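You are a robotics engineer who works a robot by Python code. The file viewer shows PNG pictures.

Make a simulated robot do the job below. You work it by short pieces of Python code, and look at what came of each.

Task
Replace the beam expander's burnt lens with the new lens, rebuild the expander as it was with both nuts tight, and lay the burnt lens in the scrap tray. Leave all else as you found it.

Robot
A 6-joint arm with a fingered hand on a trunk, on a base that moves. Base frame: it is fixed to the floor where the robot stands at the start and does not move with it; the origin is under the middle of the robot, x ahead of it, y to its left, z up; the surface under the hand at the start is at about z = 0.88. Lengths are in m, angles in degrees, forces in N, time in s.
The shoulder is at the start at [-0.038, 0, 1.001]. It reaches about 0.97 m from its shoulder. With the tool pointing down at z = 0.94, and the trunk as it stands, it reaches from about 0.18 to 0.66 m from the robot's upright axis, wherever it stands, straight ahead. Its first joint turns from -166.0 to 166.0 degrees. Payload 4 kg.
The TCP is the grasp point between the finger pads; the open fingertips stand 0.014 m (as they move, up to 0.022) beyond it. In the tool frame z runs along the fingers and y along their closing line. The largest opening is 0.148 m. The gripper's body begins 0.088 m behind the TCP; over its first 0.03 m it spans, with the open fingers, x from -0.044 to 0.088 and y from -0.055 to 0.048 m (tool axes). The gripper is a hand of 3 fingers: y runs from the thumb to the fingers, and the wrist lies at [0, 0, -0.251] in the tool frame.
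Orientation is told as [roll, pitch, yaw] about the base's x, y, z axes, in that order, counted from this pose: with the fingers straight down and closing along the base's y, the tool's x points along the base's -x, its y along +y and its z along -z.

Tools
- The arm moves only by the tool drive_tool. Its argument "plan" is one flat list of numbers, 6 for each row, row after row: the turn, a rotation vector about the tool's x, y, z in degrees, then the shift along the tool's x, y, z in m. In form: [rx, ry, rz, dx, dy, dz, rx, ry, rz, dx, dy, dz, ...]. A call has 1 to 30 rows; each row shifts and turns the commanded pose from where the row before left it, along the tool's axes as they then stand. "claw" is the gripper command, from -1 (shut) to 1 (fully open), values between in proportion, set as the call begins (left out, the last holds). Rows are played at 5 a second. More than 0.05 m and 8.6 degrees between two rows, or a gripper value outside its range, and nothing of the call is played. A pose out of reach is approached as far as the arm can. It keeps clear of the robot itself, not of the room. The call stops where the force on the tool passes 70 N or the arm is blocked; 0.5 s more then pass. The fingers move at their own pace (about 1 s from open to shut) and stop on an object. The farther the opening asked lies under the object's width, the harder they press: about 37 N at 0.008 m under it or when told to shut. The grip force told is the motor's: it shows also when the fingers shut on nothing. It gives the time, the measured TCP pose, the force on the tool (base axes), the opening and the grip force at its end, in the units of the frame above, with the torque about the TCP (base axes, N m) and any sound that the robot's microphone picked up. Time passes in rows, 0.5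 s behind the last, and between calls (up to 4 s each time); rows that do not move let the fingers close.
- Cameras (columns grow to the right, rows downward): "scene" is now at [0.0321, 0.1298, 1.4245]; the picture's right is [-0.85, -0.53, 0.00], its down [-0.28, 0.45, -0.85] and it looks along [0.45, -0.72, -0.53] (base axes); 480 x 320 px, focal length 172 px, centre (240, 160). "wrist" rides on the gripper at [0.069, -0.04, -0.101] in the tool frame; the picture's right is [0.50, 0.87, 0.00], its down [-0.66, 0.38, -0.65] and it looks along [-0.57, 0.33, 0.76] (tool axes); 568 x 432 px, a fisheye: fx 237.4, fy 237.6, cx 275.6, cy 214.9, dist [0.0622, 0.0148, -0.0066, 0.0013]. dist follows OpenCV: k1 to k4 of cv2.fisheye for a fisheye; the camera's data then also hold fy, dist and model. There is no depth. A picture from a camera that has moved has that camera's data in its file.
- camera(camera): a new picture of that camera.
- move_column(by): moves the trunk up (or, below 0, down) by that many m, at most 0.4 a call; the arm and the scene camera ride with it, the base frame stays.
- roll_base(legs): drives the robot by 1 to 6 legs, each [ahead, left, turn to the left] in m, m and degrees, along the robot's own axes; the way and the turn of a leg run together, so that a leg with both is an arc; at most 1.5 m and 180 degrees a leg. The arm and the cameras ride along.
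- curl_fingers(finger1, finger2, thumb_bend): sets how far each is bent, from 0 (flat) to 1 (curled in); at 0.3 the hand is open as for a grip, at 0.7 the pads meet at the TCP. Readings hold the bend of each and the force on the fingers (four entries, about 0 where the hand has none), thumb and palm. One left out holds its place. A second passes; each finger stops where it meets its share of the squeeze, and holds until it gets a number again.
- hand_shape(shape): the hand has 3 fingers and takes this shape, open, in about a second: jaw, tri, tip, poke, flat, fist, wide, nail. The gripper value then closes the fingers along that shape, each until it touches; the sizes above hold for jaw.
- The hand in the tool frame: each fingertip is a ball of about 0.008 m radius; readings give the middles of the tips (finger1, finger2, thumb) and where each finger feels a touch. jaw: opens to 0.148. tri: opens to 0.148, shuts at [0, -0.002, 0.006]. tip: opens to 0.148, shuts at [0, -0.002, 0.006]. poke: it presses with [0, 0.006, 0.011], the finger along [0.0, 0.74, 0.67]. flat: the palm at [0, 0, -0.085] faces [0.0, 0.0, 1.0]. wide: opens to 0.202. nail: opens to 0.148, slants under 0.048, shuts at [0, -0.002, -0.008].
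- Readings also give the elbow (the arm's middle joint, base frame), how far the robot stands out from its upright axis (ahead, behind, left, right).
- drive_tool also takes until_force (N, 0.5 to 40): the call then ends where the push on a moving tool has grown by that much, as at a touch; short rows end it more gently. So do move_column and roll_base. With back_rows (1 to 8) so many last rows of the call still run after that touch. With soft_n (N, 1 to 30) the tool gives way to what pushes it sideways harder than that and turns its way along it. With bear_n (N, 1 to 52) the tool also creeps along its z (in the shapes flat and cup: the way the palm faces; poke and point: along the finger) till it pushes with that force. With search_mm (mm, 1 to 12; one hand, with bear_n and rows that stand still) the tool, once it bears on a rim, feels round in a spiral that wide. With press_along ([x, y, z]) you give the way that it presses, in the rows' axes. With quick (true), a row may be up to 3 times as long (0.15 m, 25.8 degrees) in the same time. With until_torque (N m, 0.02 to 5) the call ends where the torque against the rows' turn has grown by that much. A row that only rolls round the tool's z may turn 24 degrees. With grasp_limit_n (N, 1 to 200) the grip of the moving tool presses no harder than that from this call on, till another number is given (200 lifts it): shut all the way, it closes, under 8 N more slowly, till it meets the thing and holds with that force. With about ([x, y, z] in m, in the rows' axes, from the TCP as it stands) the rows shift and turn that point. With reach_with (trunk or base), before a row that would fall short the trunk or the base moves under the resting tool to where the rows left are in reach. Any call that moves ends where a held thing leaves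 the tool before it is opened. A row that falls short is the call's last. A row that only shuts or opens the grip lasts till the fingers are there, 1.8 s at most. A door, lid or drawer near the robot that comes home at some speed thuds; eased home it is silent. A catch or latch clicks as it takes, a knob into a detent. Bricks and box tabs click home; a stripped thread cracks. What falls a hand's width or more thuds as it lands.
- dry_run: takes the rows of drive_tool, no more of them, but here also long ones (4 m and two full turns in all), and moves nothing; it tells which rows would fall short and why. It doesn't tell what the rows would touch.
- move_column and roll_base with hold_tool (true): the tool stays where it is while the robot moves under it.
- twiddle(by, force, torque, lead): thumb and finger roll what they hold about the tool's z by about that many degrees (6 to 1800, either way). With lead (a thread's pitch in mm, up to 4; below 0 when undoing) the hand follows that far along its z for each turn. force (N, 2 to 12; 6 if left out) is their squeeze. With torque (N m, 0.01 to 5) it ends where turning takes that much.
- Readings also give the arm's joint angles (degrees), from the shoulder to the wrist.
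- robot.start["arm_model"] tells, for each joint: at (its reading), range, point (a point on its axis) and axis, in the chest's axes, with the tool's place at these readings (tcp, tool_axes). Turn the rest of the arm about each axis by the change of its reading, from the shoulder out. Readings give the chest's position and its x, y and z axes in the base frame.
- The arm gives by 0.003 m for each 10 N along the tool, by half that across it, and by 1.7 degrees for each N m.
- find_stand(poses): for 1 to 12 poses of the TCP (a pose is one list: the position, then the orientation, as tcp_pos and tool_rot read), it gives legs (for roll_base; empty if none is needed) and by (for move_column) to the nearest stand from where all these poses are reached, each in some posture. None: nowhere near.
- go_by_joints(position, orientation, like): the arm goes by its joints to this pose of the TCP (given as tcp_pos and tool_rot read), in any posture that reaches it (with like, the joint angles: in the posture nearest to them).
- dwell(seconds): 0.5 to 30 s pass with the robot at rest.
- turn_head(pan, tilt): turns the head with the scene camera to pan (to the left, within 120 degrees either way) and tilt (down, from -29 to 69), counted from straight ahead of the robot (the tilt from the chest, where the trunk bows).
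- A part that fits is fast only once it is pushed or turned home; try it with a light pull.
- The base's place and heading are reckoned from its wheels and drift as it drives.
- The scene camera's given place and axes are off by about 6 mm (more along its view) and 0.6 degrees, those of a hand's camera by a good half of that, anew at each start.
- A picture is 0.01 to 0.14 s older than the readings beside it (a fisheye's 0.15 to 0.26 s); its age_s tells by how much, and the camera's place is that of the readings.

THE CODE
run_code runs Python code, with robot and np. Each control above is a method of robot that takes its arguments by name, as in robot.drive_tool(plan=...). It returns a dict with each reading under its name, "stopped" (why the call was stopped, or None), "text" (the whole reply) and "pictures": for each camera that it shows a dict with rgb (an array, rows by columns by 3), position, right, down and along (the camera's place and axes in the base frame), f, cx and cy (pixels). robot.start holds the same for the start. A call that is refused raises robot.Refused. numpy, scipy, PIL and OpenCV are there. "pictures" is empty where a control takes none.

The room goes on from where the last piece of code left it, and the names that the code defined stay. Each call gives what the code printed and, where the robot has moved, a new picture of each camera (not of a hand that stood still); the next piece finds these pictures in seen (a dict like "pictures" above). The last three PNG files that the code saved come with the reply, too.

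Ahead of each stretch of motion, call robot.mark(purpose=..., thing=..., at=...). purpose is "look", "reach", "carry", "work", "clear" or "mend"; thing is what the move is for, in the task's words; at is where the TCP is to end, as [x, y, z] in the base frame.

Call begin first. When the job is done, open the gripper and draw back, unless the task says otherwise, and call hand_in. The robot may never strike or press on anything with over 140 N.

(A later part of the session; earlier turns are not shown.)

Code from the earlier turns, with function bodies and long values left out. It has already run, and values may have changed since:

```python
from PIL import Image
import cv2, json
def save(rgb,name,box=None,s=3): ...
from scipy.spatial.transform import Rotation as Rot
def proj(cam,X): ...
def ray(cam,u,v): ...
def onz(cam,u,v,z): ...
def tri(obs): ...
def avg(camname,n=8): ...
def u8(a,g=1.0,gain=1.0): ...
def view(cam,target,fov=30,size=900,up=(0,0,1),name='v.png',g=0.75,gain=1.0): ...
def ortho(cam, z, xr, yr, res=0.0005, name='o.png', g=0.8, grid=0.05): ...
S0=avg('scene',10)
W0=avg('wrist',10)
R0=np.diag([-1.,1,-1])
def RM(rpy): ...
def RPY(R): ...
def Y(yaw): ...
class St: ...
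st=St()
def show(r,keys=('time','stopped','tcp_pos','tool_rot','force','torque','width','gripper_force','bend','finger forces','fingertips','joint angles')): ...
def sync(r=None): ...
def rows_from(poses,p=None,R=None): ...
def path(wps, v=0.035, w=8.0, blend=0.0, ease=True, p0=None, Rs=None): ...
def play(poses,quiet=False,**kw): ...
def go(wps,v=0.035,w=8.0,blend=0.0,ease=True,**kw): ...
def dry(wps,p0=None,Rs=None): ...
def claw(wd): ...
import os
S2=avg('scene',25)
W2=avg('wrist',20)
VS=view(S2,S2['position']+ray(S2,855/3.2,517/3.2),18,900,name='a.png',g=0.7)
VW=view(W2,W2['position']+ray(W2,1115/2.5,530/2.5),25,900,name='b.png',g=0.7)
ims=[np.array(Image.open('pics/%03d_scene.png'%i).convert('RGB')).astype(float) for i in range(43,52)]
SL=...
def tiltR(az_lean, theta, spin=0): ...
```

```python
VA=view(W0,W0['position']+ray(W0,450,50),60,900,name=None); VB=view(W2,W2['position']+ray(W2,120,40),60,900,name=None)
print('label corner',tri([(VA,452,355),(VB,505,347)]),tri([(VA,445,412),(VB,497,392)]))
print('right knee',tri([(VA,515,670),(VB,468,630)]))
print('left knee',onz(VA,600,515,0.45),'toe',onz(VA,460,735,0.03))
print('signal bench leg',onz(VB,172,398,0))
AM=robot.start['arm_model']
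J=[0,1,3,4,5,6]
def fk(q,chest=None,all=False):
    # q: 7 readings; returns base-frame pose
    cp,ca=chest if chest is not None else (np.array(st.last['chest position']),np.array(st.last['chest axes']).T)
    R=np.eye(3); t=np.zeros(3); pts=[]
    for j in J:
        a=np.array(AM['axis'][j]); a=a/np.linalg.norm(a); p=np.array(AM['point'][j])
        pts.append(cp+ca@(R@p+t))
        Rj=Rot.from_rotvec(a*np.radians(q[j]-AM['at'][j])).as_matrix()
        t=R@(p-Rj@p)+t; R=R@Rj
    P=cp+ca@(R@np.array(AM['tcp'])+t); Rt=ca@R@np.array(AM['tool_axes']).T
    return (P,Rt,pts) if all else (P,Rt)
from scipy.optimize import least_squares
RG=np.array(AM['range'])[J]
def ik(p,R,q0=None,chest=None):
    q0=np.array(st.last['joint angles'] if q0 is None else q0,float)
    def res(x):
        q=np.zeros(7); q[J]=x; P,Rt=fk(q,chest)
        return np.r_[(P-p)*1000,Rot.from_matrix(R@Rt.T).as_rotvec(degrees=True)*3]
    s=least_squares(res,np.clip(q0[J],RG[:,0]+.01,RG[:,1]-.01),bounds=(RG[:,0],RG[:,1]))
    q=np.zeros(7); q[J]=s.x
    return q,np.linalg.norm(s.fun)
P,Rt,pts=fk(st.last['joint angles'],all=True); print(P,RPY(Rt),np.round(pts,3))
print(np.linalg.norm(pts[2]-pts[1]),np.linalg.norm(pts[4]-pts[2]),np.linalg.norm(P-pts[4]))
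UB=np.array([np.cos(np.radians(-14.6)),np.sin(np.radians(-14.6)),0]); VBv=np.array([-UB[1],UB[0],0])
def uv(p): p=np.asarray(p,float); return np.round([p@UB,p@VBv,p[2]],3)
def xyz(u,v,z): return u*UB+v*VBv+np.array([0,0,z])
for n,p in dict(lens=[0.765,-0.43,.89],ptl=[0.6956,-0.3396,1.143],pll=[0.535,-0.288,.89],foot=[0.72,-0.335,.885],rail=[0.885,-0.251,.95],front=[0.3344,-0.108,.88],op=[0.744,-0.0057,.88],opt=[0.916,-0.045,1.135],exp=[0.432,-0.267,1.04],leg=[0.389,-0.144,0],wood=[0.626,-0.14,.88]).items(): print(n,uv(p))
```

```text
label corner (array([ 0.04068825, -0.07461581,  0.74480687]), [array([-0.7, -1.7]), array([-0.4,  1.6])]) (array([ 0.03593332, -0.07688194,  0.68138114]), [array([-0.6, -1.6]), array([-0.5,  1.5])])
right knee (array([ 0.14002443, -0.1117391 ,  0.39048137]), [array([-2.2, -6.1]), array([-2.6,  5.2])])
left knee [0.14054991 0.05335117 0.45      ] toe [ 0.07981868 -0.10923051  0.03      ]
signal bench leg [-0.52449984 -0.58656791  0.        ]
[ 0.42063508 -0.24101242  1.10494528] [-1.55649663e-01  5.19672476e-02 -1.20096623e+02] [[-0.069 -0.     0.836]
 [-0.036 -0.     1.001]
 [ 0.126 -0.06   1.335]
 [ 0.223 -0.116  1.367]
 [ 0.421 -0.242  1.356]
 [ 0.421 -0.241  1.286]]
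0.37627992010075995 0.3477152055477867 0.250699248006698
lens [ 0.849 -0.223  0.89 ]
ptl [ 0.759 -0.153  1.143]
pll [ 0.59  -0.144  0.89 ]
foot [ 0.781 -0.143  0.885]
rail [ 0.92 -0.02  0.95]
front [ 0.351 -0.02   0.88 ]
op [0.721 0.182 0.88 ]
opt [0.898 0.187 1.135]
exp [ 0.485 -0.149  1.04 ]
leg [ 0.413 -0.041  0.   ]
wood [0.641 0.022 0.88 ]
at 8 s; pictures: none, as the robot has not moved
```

```python
def pose(p,R): return [float(x) for x in p]+[float(x) for x in RPY(R)]
L=np.array([0.765,-0.43,0.895])
for az,th in ((130,45),(140,50),(140,60),(150,60),(150,70),(135,70),(120,60)):
    R=tiltR(az,th); w=L-0.251*R[:,2]
    print(az,th,'wrist uv',uv(w),'dist',round(float(np.linalg.norm(w-pts[1])),3),robot.find_stand(poses=[pose(L,R)])['text'].replace('\n',' '))
for u in (0.68,0.72,0.76,0.80,0.85):
  for v in (-0.07,0.1,0.3):
    print(u,v,robot.find_stand(poses=[pose(xyz(u,v,0.9),Y(-120))])['text'].replace('\n',' '))
```

```text
130 45 wrist uv [ 0.704 -0.12   1.072] dist 0.751 legs: [[0.15, -0.375, 0.0]] by: 0.0
140 50 wrist uv [ 0.675 -0.141  1.056] dist 0.724 legs: [[0.075, -0.225, 0.0]] by: 0.1
140 60 wrist uv [ 0.652 -0.13   1.021] dist 0.698 legs: [[0.075, -0.15, 0.0]] by: 0.0
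150 60 wrist uv [ 0.639 -0.166  1.021] dist 0.693 legs: [[0.075, -0.15, 0.0]] by: 0.0
150 70 wrist uv [ 0.621 -0.161  0.981] dist 0.674 legs: [[0.075, -0.075, 0.0]] by: 0.0
135 70 wrist uv [ 0.645 -0.104  0.981] dist 0.687 legs: [[0.075, -0.15, 0.0]] by: 0.0
120 60 wrist uv [ 0.696 -0.069  1.021] dist 0.734 legs: [[0.15, -0.375, 0.0]] by: 0.0
0.68 -0.07 legs: [[0.15, -0.375, 0.0]] by: 0.0
0.68 0.1 legs: [[0.15, 0.075, 0.0]] by: 0.1
0.68 0.3 legs: [[0.225, 0.225, 0.0]] by: 0.0
0.72 -0.07 legs: [[0.15, -0.375, 0.0]] by: 0.1
0.72 0.1 legs: [[0.3, 0.225, 0.0]] by: 0.0
0.72 0.3 legs: [[0.3, 0.225, 0.0]] by: 0.0
0.76 -0.07 legs: [[0.15, -0.375, 0.0]] by: 0.1
0.76 0.1 legs: [[0.3, 0.225, 0.0]] by: 0.1
0.76 0.3 legs: [[0.3, 0.225, 0.0]] by: 0.0
0.8 -0.07 legs: [[0.15, -0.375, 0.0]] by: 0.1
0.8 0.1 legs: [[0.3, 0.225, 0.0]] by: 0.1
0.8 0.3 legs: [[0.3, 0.225, 0.0]] by: 0.1
0.85 -0.07 legs: [[0.15, -0.375, 0.0], [0.0, 0.0, -60.0]] by: 0.1
0.85 0.1 legs: [[0.3, 0.225, 0.0]] by: 0.1
0.85 0.3 legs: [[0.3, 0.225, 0.0]] by: 0.1
at 8 s; pictures: scene, wrist
```

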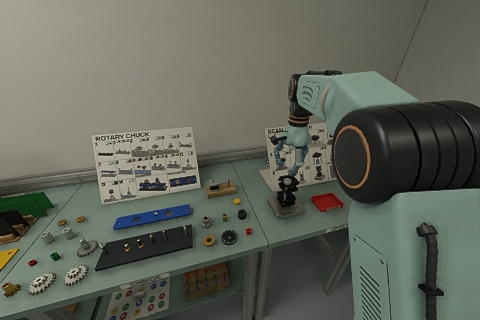

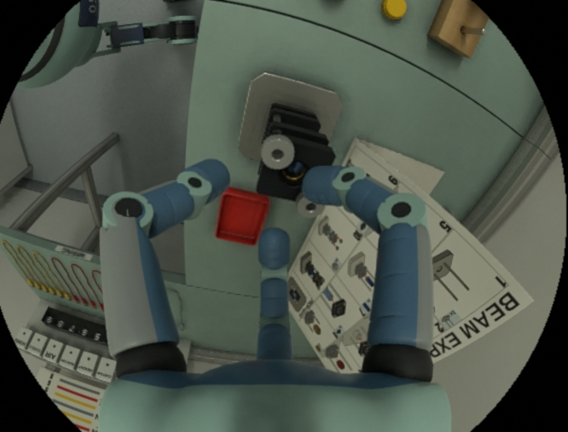

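```python
def ld(n): return np.array(Image.open('pics/'+n+'.png').convert('RGB')).astype(np.float32)
def shift(a,b,box):
    x0,y0,x1,y1=box
    w=cv2.createHanningWindow((x1-x0,y1-y0),cv2.CV_32F)
    return np.round(cv2.phaseCorrelate(a[y0:y1,x0:x1].mean(2).astype(np.float32),b[y0:y1,x0:x1].mean(2).astype(np.float32),w)[0],2)
ref=ld('032_wrist')
for n in ('025','026','027','028','030','041','051'):
    print(n,shift(ref,ld(n+'_wrist'),(185,110,290,200)),shift(ref,ld(n+'_wrist'),(290,200,390,340)),open('pics/'+n+'_wrist.json').read()[:330])
ref=W2['rgb'].astype(np.float32)
for n in ('054','055','056','058','061','070','096'):
    print(n,shift(ref,ld(n+'_wrist'),(230,60,350,170)),shift(ref,ld(n+'_wrist'),(290,230,370,340)),open('pics/'+n+'_wrist.json').read()[:330])
```

```text
025 [-0.  0.] [-0.03 -0.  ] {"position": [0.2699, -0.2824, 1.2202], "right": [0.6411, 0.7674, -0.0055], "down": [0.5836, -0.4829, 0.6528], "along": [0.4983, -0.4218, -0.7575], "f": 237.4, "cx": 275.6, "cy": 214.9, "fy": 237.6, "dist": [0.0622, 0.0148, -0.0066, 0.0013], "model": "fisheye", "age_s": 0.223}
026 [0.01 0.  ] [0.03 0.02] {"position": [0.2699, -0.2824, 1.2202], "right": [0.6411, 0.7674, -0.0055], "down": [0.5836, -0.4829, 0.6528], "along": [0.4983, -0.4218, -0.7575], "f": 237.4, "cx": 275.6, "cy": 214.9, "fy": 237.6, "dist": [0.0622, 0.0148, -0.0066, 0.0013], "model": "fisheye", "age_s": 0.223}
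027 [ 0.02 -0.04] [-0.01  0.04] {"position": [0.2699, -0.2824, 1.2202], "right": [0.6411, 0.7674, -0.0055], "down": [0.5836, -0.4829, 0.6528], "along": [0.4983, -0.4218, -0.7575], "f": 237.4, "cx": 275.6, "cy": 214.9, "fy": 237.6, "dist": [0.0622, 0.0148, -0.0066, 0.0013], "model": "fisheye", "age_s": 0.223}
028 [-0.04  0.01] [-0.    0.03] {"position": [0.2699, -0.2824, 1.2202], "right": [0.6411, 0.7674, -0.0055], "down": [0.5836, -0.4829, 0.6528], "along": [0.4983, -0.4218, -0.7575], "f": 237.4, "cx": 275.6, "cy": 214.9, "fy": 237.6, "dist": [0.0622, 0.0148, -0.0066, 0.0013], "model": "fisheye", "age_s": 0.223}
030 [-0.03  0.01] [0.01 0.06] {"position": [0.2699, -0.2824, 1.2202], "right": [0.6411, 0.7674, -0.0055], "down": [0.5836, -0.4829, 0.6528], "along": [0.4983, -0.4218, -0.7575], "f": 237.4, "cx": 275.6, "cy": 214.9, "fy": 237.6, "dist": [0.0622, 0.0148, -0.0066, 0.0013], "model": "fisheye", "age_s": 0.223}
041 [0.05 0.02] [ 0.01 -0.01] {"position": [0.2699, -0.2824, 1.2202], "right": [0.6411, 0.7674, -0.0055], "down": [0.5836, -0.4829, 0.6528], "along": [0.4983, -0.4218, -0.7575], "f": 237.4, "cx": 275.6, "cy": 214.9, "fy": 237.6, "dist": [0.0622, 0.0148, -0.0066, 0.0013], "model": "fisheye", "age_s": 0.223}
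051 [0.87 0.73] [ 3.79 -1.71] {"position": [0.2704, -0.2835, 1.2202], "right": [0.6397, 0.7686, -0.0046], "down": [0.5833, -0.4814, 0.6543], "along": [0.5006, -0.4212, -0.7563], "f": 237.4, "cx": 275.6, "cy": 214.9, "fy": 237.6, "dist": [0.0622, 0.0148, -0.0066, 0.0013], "model": "fisheye", "age_s": 0.254}
054 [ 0.01 -0.01] [-0.03  0.05] {"position": [0.4196, -0.1615, 1.2063], "right": [1.0, -0.0014, -0.0018], "down": [0.0001, -0.7576, 0.6526], "along": [-0.0022, -0.6526, -0.7576], "f": 237.4, "cx": 275.6, "cy": 214.9, "fy": 237.6, "dist": [0.0622, 0.0148, -0.0066, 0.0013], "model": "fisheye", "age_s": 0.224}
055 [-0.    0.04] [-0.02  0.  ] {"position": [0.4196, -0.1615, 1.2063], "right": [1.0, -0.0014, -0.0018], "down": [0.0001, -0.7576, 0.6526], "along": [-0.0022, -0.6526, -0.7576], "f": 237.4, "cx": 275.6, "cy": 214.9, "fy": 237.6, "dist": [0.0622, 0.0148, -0.0066, 0.0013], "model": "fisheye", "age_s": 0.224}
056 [0.02 0.02] [-0.01  0.05] {"position": [0.4196, -0.1615, 1.2063], "right": [1.0, -0.0014, -0.0018], "down": [0.0001, -0.7576, 0.6526], "along": [-0.0022, -0.6526, -0.7576], "f": 237.4, "cx": 275.6, "cy": 214.9, "fy": 237.6, "dist": [0.0622, 0.0148, -0.0066, 0.0013], "model": "fisheye", "age_s": 0.224}
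058 [-0.03 -0.  ] [-0.02  0.  ] {"position": [0.4196, -0.1615, 1.2063], "right": [1.0, -0.0014, -0.0018], "down": [0.0001, -0.7576, 0.6526], "along": [-0.0022, -0.6526, -0.7576], "f": 237.4, "cx": 275.6, "cy": 214.9, "fy": 237.6, "dist": [0.0622, 0.0148, -0.0066, 0.0013], "model": "fisheye", "age_s": 0.224}
061 [-0.  0.] [0.   0.03] {"position": [0.4196, -0.1615, 1.2063], "right": [1.0, -0.0014, -0.0018], "down": [0.0001, -0.7576, 0.6526], "along": [-0.0022, -0.6526, -0.7576], "f": 237.4, "cx": 275.6, "cy": 214.9, "fy": 237.6, "dist": [0.0622, 0.0148, -0.0066, 0.0013], "model": "fisheye", "age_s": 0.224}
070 [ 0.05 -0.01] [ 0.   -0.05] {"position": [0.4196, -0.1615, 1.2063], "right": [1.0, -0.0014, -0.0018], "down": [0.0001, -0.7576, 0.6526], "along": [-0.0022, -0.6526, -0.7576], "f": 237.4, "cx": 275.6, "cy": 214.9, "fy": 237.6, "dist": [0.0622, 0.0148, -0.0066, 0.0013], "model": "fisheye", "age_s": 0.224}
096 [-0.03 -0.02] [0.   0.01] {"position": [0.4196, -0.1615, 1.2063], "right": [1.0, -0.0014, -0.0018], "down": [0.0001, -0.7576, 0.6526], "along": [-0.0022, -0.6526, -0.7576], "f": 237.4, "cx": 275.6, "cy": 214.9, "fy": 237.6, "dist": [0.0622, 0.0148, -0.0066, 0.0013], "model": "fisheye", "age_s": 0.224}
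at 8 s; pictures: none, as the robot has not moved
```

```python
r=robot.dwell(seconds=0.5); st.last=r; show(r)
old=W2['rgb'].astype(np.float32)
W2=avg('wrist',12); S2=avg('scene',12)
print(shift(old,W2['rgb'].astype(np.float32),(230,60,350,170)),W2['position'])
j=json.load(open('pics/051_wrist.json')); W1={k:(np.array(v) if isinstance(v,list) else v) for k,v in j.items()}; W1['rgb']=ld('051_wrist')
C0=np.array([0.432,-0.267,0.98])
V0=view(W0,C0,56,1300,name='a.png',g=0.5)
V1=view(W1,C0,42,1100,name='b.png',g=0.5)
V2=view(W2,C0,46,1200,name='c.png',g=0.5)
```

```text
time=8.9 | stopped=None | tcp_pos=[0.4178, -0.2408, 1.1053] | tool_rot=[-0.2, 0.2, -120.1] | force=[-0.1, 0.3, 0.1] | torque=[-0.03, 0.01, 0.01] | width=0.0593 | gripper_force=0.1 | bend=[0.54, 0.54, 0.54] | finger forces=[0.0, 0.0, 0.0, 0.0, 0.0, 0.1] | fingertips=[[0.0334, 0.0191, 0.0059], [-0.0324, 0.0191, 0.0058], [-0.0002, -0.0385, 0.006]] | joint angles=[32.6, 11.2, 0.0, 72.1, 6.2, 87.3, -2.4]
   >> ['mean force: [-0.45, 0.06, -0.14]']
[-1.1   1.02] [ 0.4184 -0.1614  1.2052]
at 9 s; pictures: scene, wrist, a.png, b.png, c.png
```

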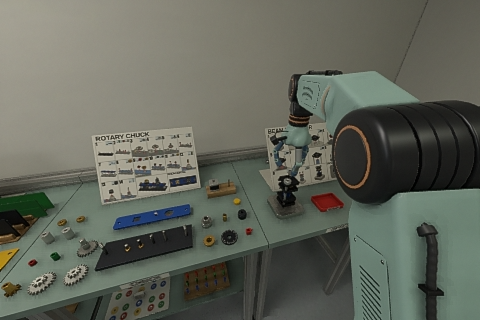

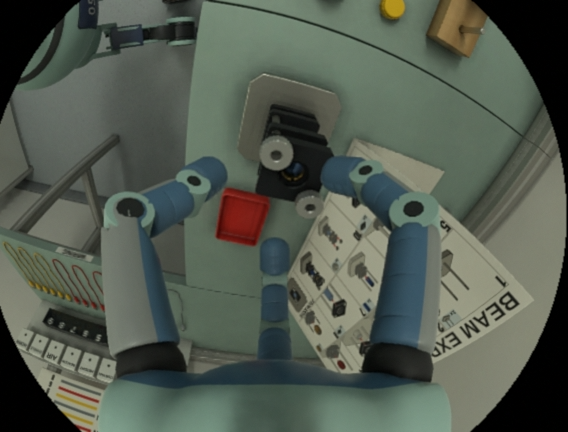

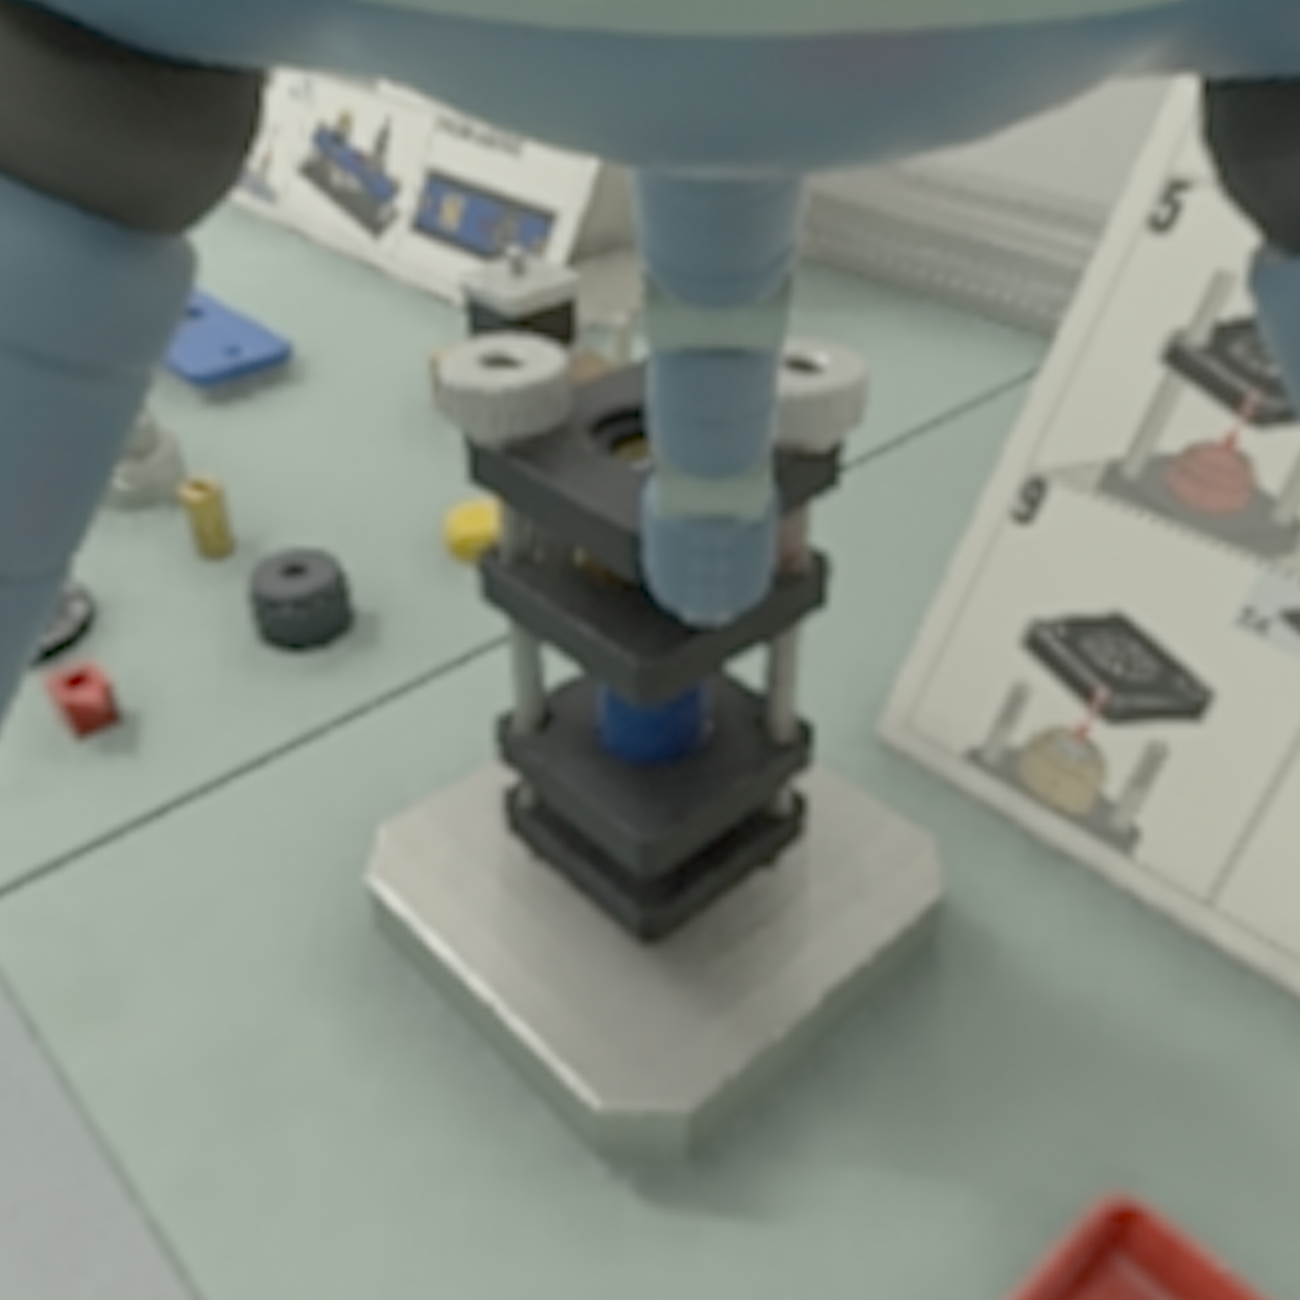

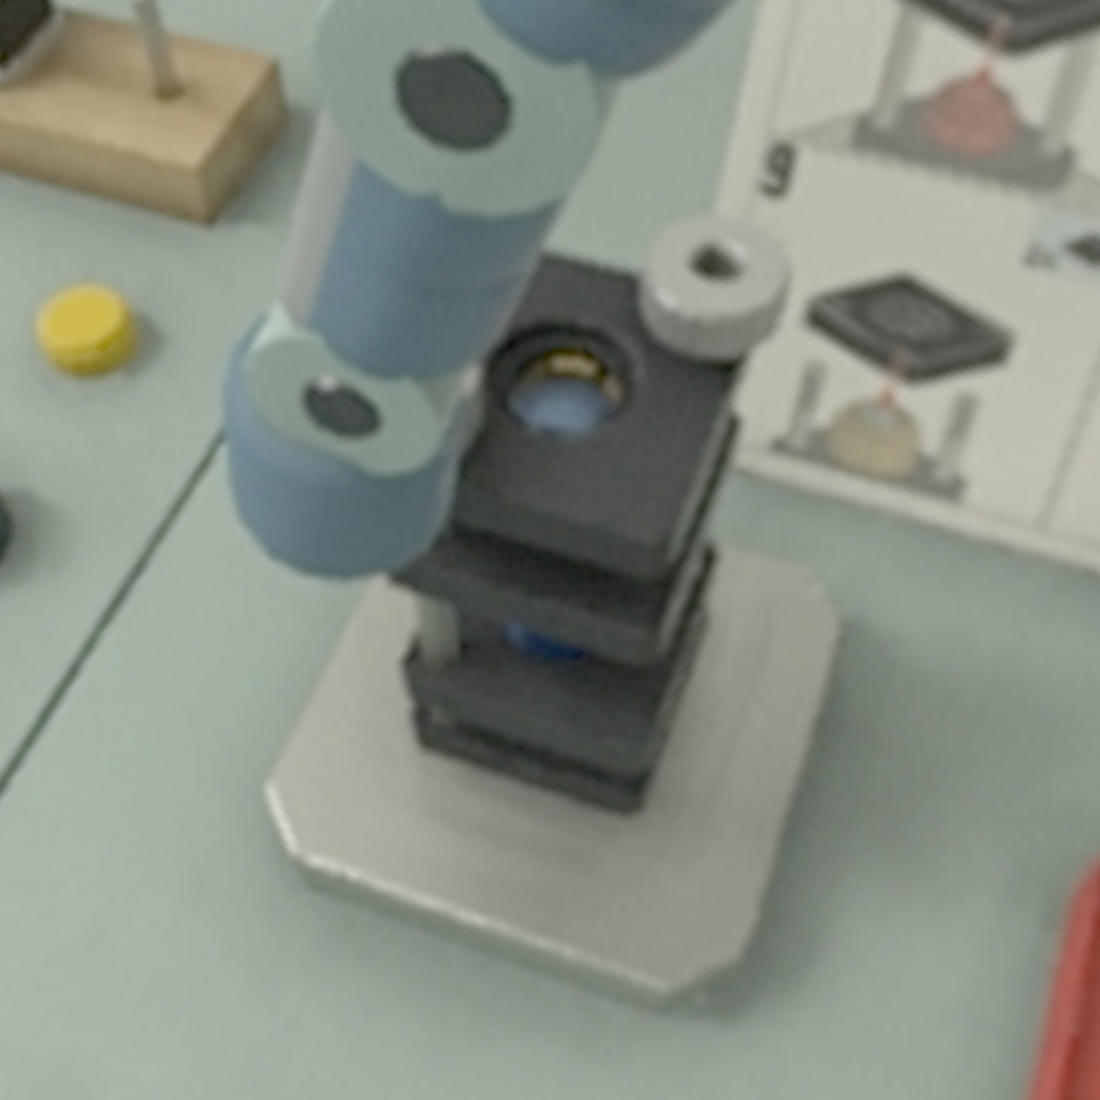

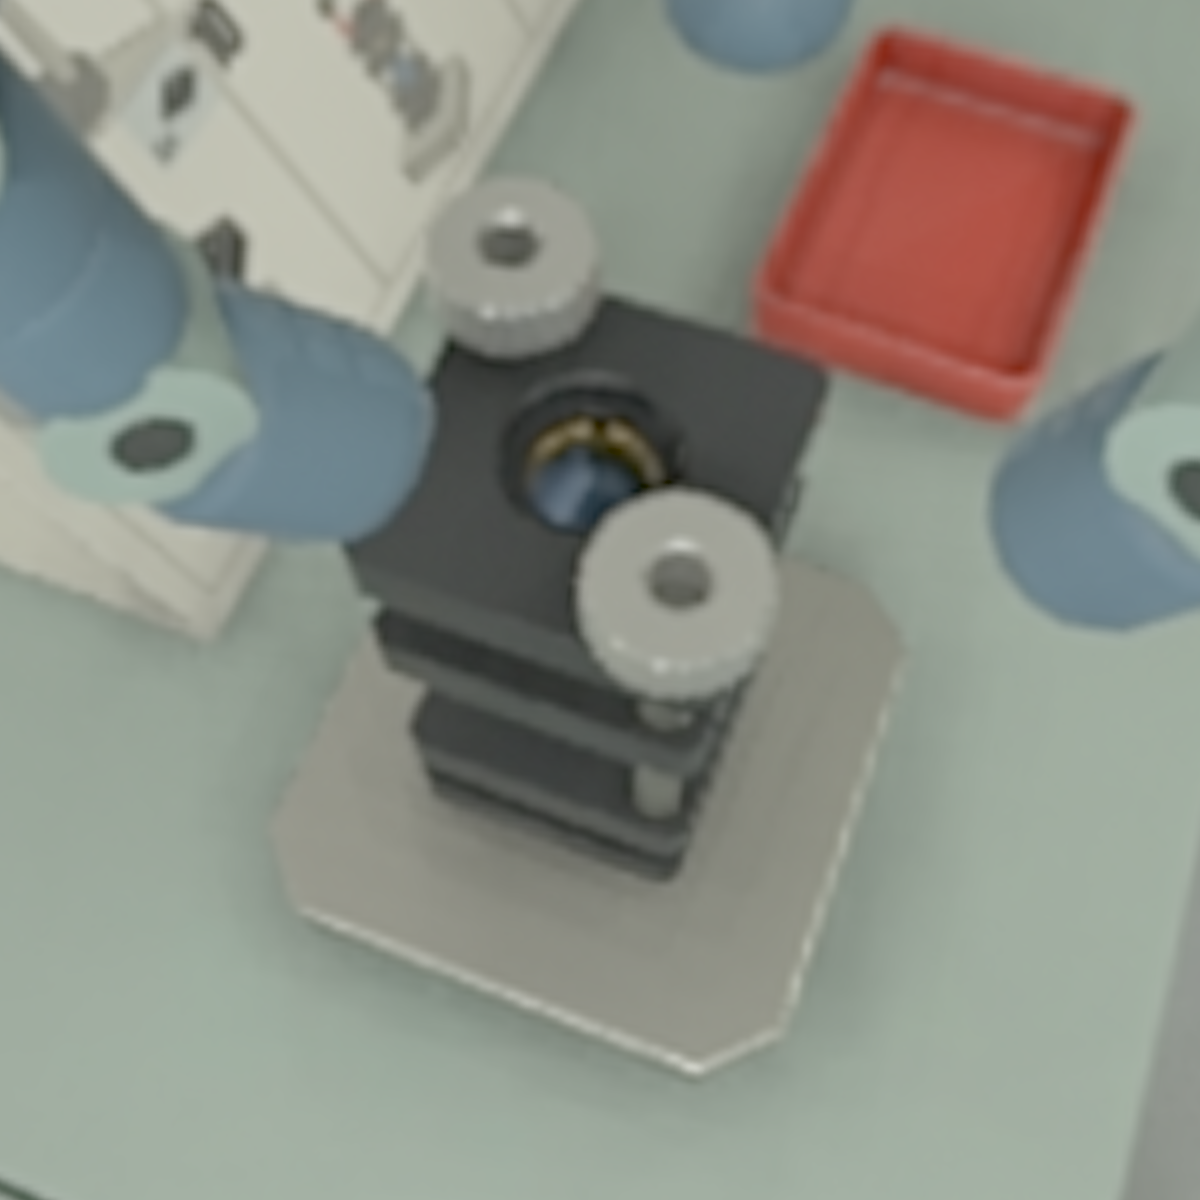

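```python
def vpix(V,W,u,v):  # view pixel -> raw pixel
    return proj(W,W['position']+ray(V,u,v))
def corr(W,x):
    Rc=np.array([W['right'],W['down'],W['along']]).T
    U_,_,Vt_=np.linalg.svd(Rc); Rc=U_@Vt_
    Rn=Rc@Rot.from_rotvec(np.radians(x[3:6])).as_matrix()
    o=dict(W); o['position']=np.asarray(W['position'])+Rc@(np.asarray(x[:3])/1000); o['right'],o['down'],o['along']=Rn.T
    return o
obs={'nA':[(0,502,360),(2,679,580)],'nB':[(0,803,363),(1,714,262),(2,508,243)],
'bLF':[(0,380,828),(1,268,790),(2,697,1070)],'bFL':[(0,367,880),(1,297,857),(2,783,1030)],
'bFR':[(0,598,1105),(1,668,991),(2,903,650)],'bRF':[(0,688,1112),(1,745,950),(2,870,590)],
'bRB':[(0,943,895),(1,840,622)],'bBR':[(0,935,843),(1,800,565)],'pLL':[(0,876,738),(2,207,643)]}
Ws=[W0,W1,W2]; Vs=[V0,V1,V2]
raw={k:[(i,*vpix(Vs[i],Ws[i],u,v)) for i,u,v in o] for k,o in obs.items()}
for k,o in raw.items(): print(k,tri([(Ws[i],u,v) for i,u,v in o]))
# nominal hand camera in the tool frame
CT=dict(W2); CT['position']=np.array([0.069,-0.04,-0.101])
Rt2=RM(st.last['tool_rot']); 
print('cam in tool',Rt2.T@(W2['position']-np.array(st.last['tcp_pos'])),Rt2.T@W2['right'],Rt2.T@W2['down'],Rt2.T@W2['along'])
print('cam in tool0',R0.T@(W0['position']-np.array(robot.start['tcp_pos'])),R0.T@W0['right'],R0.T@W0['down'],R0.T@W0['along'])
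a30=np.radians(30); tl=np.radians(40.8)
CT['position']=np.array([0.08*np.cos(a30),-0.04,-0.101]); CT['right']=np.array([.5,np.cos(a30),0]); CT['along']=np.array([-np.sin(tl)*np.cos(a30),np.sin(tl)*.5,np.cos(tl)]); CT['down']=np.cross(CT['along'],CT['right'])
def sphere_outline(cam,c,rad,n=60):
    d=np.asarray(c)-cam['position']; D=np.linalg.norm(d); d=d/D
    e1=np.cross(d,[0.3,0.5,0.81]); e1/=np.linalg.norm(e1); e2=np.cross(d,e1); a=np.arcsin(rad/D); t=np.linspace(0,2*np.pi,n)
    return cam['position']+D*np.cos(a)*(d*np.cos(a)+np.sin(a)*(np.cos(t)[:,None]*e1+np.sin(t)[:,None]*e2))
def overlay(cam,lines,name,box=None,s=4,g=0.6,col=(255,255,0)):
    box=box or (0,0,cam['rgb'].shape[1],cam['rgb'].shape[0])
    im=cv2.resize(u8(cam['rgb'],g)[box[1]:box[3],box[0]:box[2]],None,fx=s,fy=s,interpolation=cv2.INTER_CUBIC)
    for ln in lines:
        c=col
        if isinstance(ln,tuple): ln,c=ln
        q=(proj(cam,np.asarray(ln))-np.array(box[:2])+0.5)*s-0.5
        cv2.polylines(im,[np.round(q*16).astype(np.int32)],False,c,1,cv2.LINE_AA,4)
    Image.fromarray(im).save(name)
c=dict(CT); c['rgb']=W2['rgb']
overlay(c,[sphere_outline(c,t,0.008) for t in st.last['fingertips']],'a.png',(90,110,460,400),4)
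c['rgb']=W0['rgb']
overlay(c,[sphere_outline(c,t,0.008) for t in robot.start['fingertips']],'b.png',(80,100,480,400),3.5)
```

```text
nA (array([ 0.41912727, -0.24076015,  1.04592104]), [array([ 0.8, -0.4]), array([0.8, 0.8])])
nB (array([ 0.44840582, -0.29148896,  1.04617263]), [array([-0.6, -0.7]), array([ 1.3, -1.2]), array([0.2, 1.6])])
bLF (array([ 0.40428542, -0.20100108,  0.9113999 ]), [array([-0.3, -0.8]), array([ 1.7, -0.9]), array([0.4, 1.5])])
bFL (array([ 0.38831917, -0.21110133,  0.91195507]), [array([-0.1, -0.9]), array([ 1.7, -1.1]), array([0.8, 1.8])])
bFR (array([ 0.36688145, -0.29656534,  0.91334897]), [array([-0.3, -1.3]), array([ 2. , -0.7]), array([0.1, 1.3])])
bRF (array([ 0.37613419, -0.3122354 ,  0.91267344]), [array([ 0.1, -1. ]), array([ 1.6, -1.8]), array([1.1, 2.1])])
bRB (array([ 0.4582653 , -0.3351957 ,  0.91838774]), [array([-0.7,  0.5]), array([-0. , -0.8])])
bBR (array([ 0.47659305, -0.32595113,  0.91511898]), [array([-0.5,  0.4]), array([-0. , -0.6])])
pLL (array([ 0.531152  , -0.2858823 ,  0.89126239]), [array([ 0.6, -0.3]), array([0.5, 0.6])])
cam in tool [ 0.06934222 -0.0396485  -0.09952076] [ 5.02456550e-01  8.64603406e-01 -4.64115704e-04] [-0.65320002  0.37918529 -0.65531167] [-0.56641291  0.3295595   0.75528168]
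cam in tool0 [ 0.0673 -0.0383 -0.1015] [4.998e-01 8.661e-01 5.000e-04] [-0.6553  0.3786 -0.6535] [-0.5663  0.3263  0.7569]
at 9 s; pictures: a.png, b.png
```

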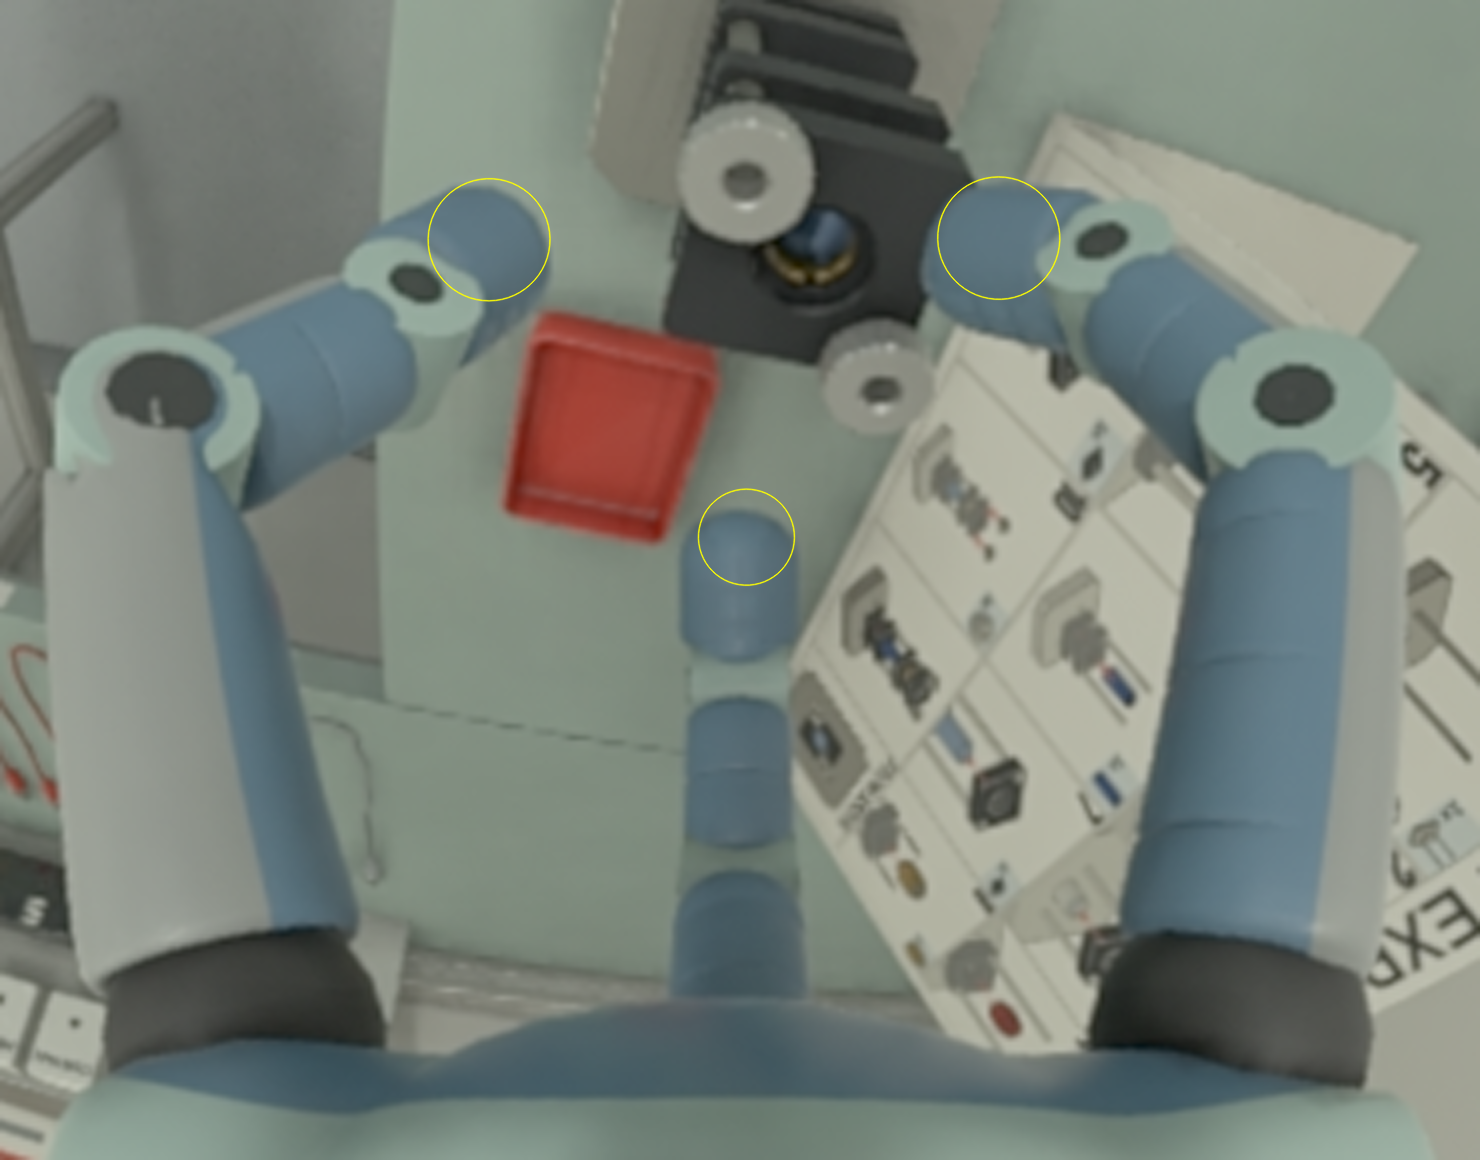

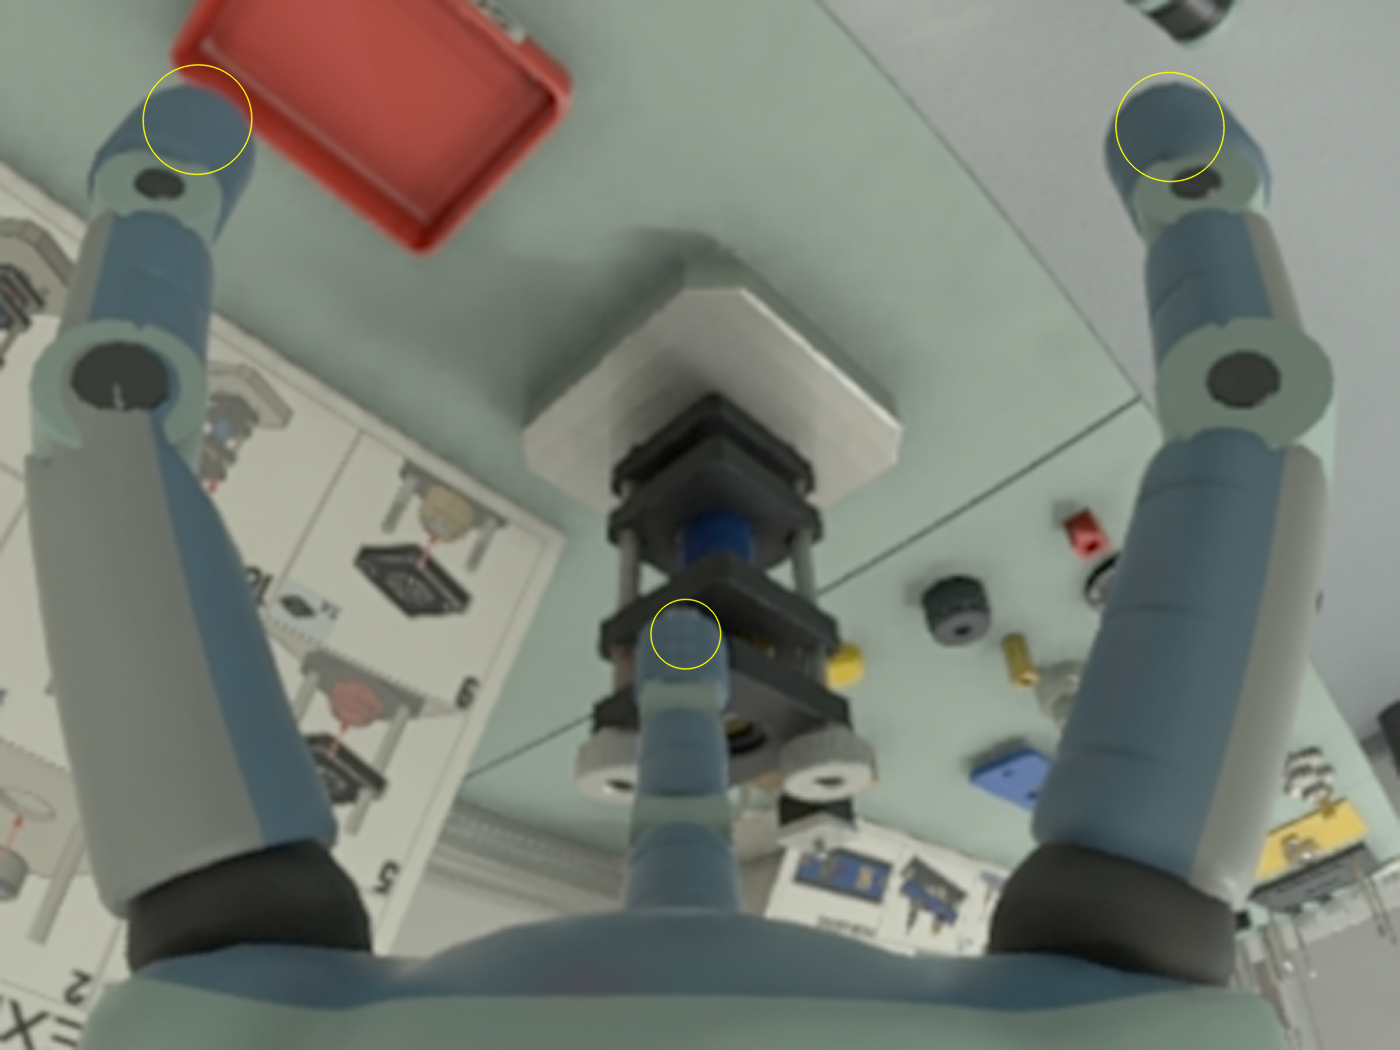

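```python
keys=list(raw)
X0=np.array([tri([(Ws[i],u,v) for i,u,v in raw[k]])[0] for k in keys])
def res(x):
    he=x[:6]; dp=x[6:24].reshape(3,6); X=x[24:].reshape(-1,3)/1000
    cams=[corr(Ws[i],he+dp[i]) for i in range(3)]; r=[]
    for k,P in zip(keys,X):
        for i,u,v in raw[k]: r+=list((proj(cams[i],P)-[u,v])/0.4)
    r+=list(he/np.array([2,2,3,.35,.35,.35]))+list((dp/np.array([.7,.7,.7,.1,.1,.1])).ravel())
    return np.array(r)
s=least_squares(res,np.r_[np.zeros(24),X0.ravel()*1000]); print(np.round(s.x[:6],2),np.round(s.x[6:24].reshape(3,6),2),np.sqrt(np.mean(s.fun**2)))
HE=s.x[:6]; XB=dict(zip(keys,s.x[24:].reshape(-1,3)/1000)); Wc=[corr(Ws[i],HE+s.x[6:24].reshape(3,6)[i]) for i in range(3)]
for k in keys: print(k,np.round(XB[k],4))
C=(XB['nA']+XB['nB'])/2; d=XB['nB']-XB['nA']; print('centre',C,'rod dist',np.linalg.norm(d),'az',np.degrees(np.arctan2(d[1],d[0])))
def circ(c,rad,z=None,n=40):
    t=np.linspace(0,2*np.pi,n); return np.c_[c[0]+rad*np.cos(t),c[1]+rad*np.sin(t),np.full(n,c[2] if z is None else z)]
def octa(c,az,half,ch,z):
    p=np.array([(half,half-ch),(half-ch,half),(-half+ch,half),(-half,half-ch),(-half,-half+ch),(-half+ch,-half),(half-ch,-half),(half,-half+ch),(half,half-ch)])
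    a=np.radians(az); M=np.array([[np.cos(a),-np.sin(a)],[np.sin(a),np.cos(a)]]); return np.c_[p@M.T+np.asarray(c)[:2],np.full(9,z)]
def voverlay(cam,target,fov,lines,name,size=1200,g=0.5,up=(0,0,1)):
    V=view(cam,target,fov,size,up=up,name=None,g=g); im=V['rgb'].copy()
    for ln in lines:
        c=(255,255,0)
        if isinstance(ln,tuple): ln,c=ln
        cv2.polylines(im,[np.round(proj(V,np.asarray(ln))*16).astype(np.int32)],False,c,1,cv2.LINE_AA,4)
    Image.fromarray(im).save(name); return V
az=np.degrees(np.arctan2(d[1],d[0]))+45
# heights from the near corner in view 0
cn=C[:2]+0.037*np.array([np.cos(np.radians(az+225)),np.sin(np.radians(az+225))])
def hz(cam,V,W,u,v,xy):
    q=vpix(V,W,u,v); r=ray(cam,*q); t=((xy-cam['position'][:2])@r[:2])/(r[:2]@r[:2]); return cam['position'][2]+t*r[2]
print('near corner z',[round(hz(Wc[0],V0,W0,650,v,cn),4) for v in (660,700,838,877,912,942)])
cl=C[:2]+0.037*np.array([np.cos(np.radians(az+135)),np.sin(np.radians(az+135))])
print('left corner z',[round(hz(Wc[0],V0,W0,u,v,cl),4) for u,v in ((468,437),(472,478),(481,560),(485,595),(499,722),(502,755),(505,795),(508,822))])
print('base z',[round(hz(Wc[0],V0,W0,688,v,XB['bRF'][:2]),4) for v in (1112,1165)])
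lines=[octa(C,az,0.028,0.002,z) for z in (1.03,1.003,0.952,0.93)]+[circ(XB['nA'],0.012),circ(XB['nB'],0.012),octa(C,az,0.058,0.013,0.913)]
for i in range(3): voverlay(Wc[i],C0,(56,42,46)[i],lines,'abc'[i]+'.png')
```

```text
[ 1.13 -1.32 -2.64  0.35  0.18  0.03] [[-0.27 -0.21 -0.01  0.02 -0.05 -0.  ]
 [ 0.49 -0.26 -0.13  0.06  0.06  0.04]
 [-0.08  0.31 -0.   -0.05  0.01 -0.03]] 0.5341874529542647
nA [ 0.4202 -0.2384  1.0435]
nB [ 0.4503 -0.2888  1.0437]
bLF [ 0.4051 -0.1959  0.905 ]
bFL [ 0.3887 -0.2062  0.9056]
bFR [ 0.3671 -0.2938  0.9065]
bRF [ 0.3767 -0.3099  0.9054]
bRB [ 0.4664 -0.3324  0.9033]
bBR [ 0.4856 -0.3226  0.9   ]
pLL [ 0.5357 -0.2843  0.8831]
centre [ 0.43524053 -0.26359429  1.04360467] rod dist 0.0586748304386884 az -59.07660099567967
near corner z [np.float64(0.9986), np.float64(0.9886), np.float64(0.9502), np.float64(0.9379), np.float64(0.9263), np.float64(0.9159)]
left corner z [np.float64(1.0268), np.float64(1.0174), np.float64(0.9971), np.float64(0.9879), np.float64(0.9508), np.float64(0.9402), np.float64(0.9267), np.float64(0.9172)]
base z [np.float64(0.9055), np.float64(0.8848)]
at 9 s; pictures: a.png, b.png, c.png
```

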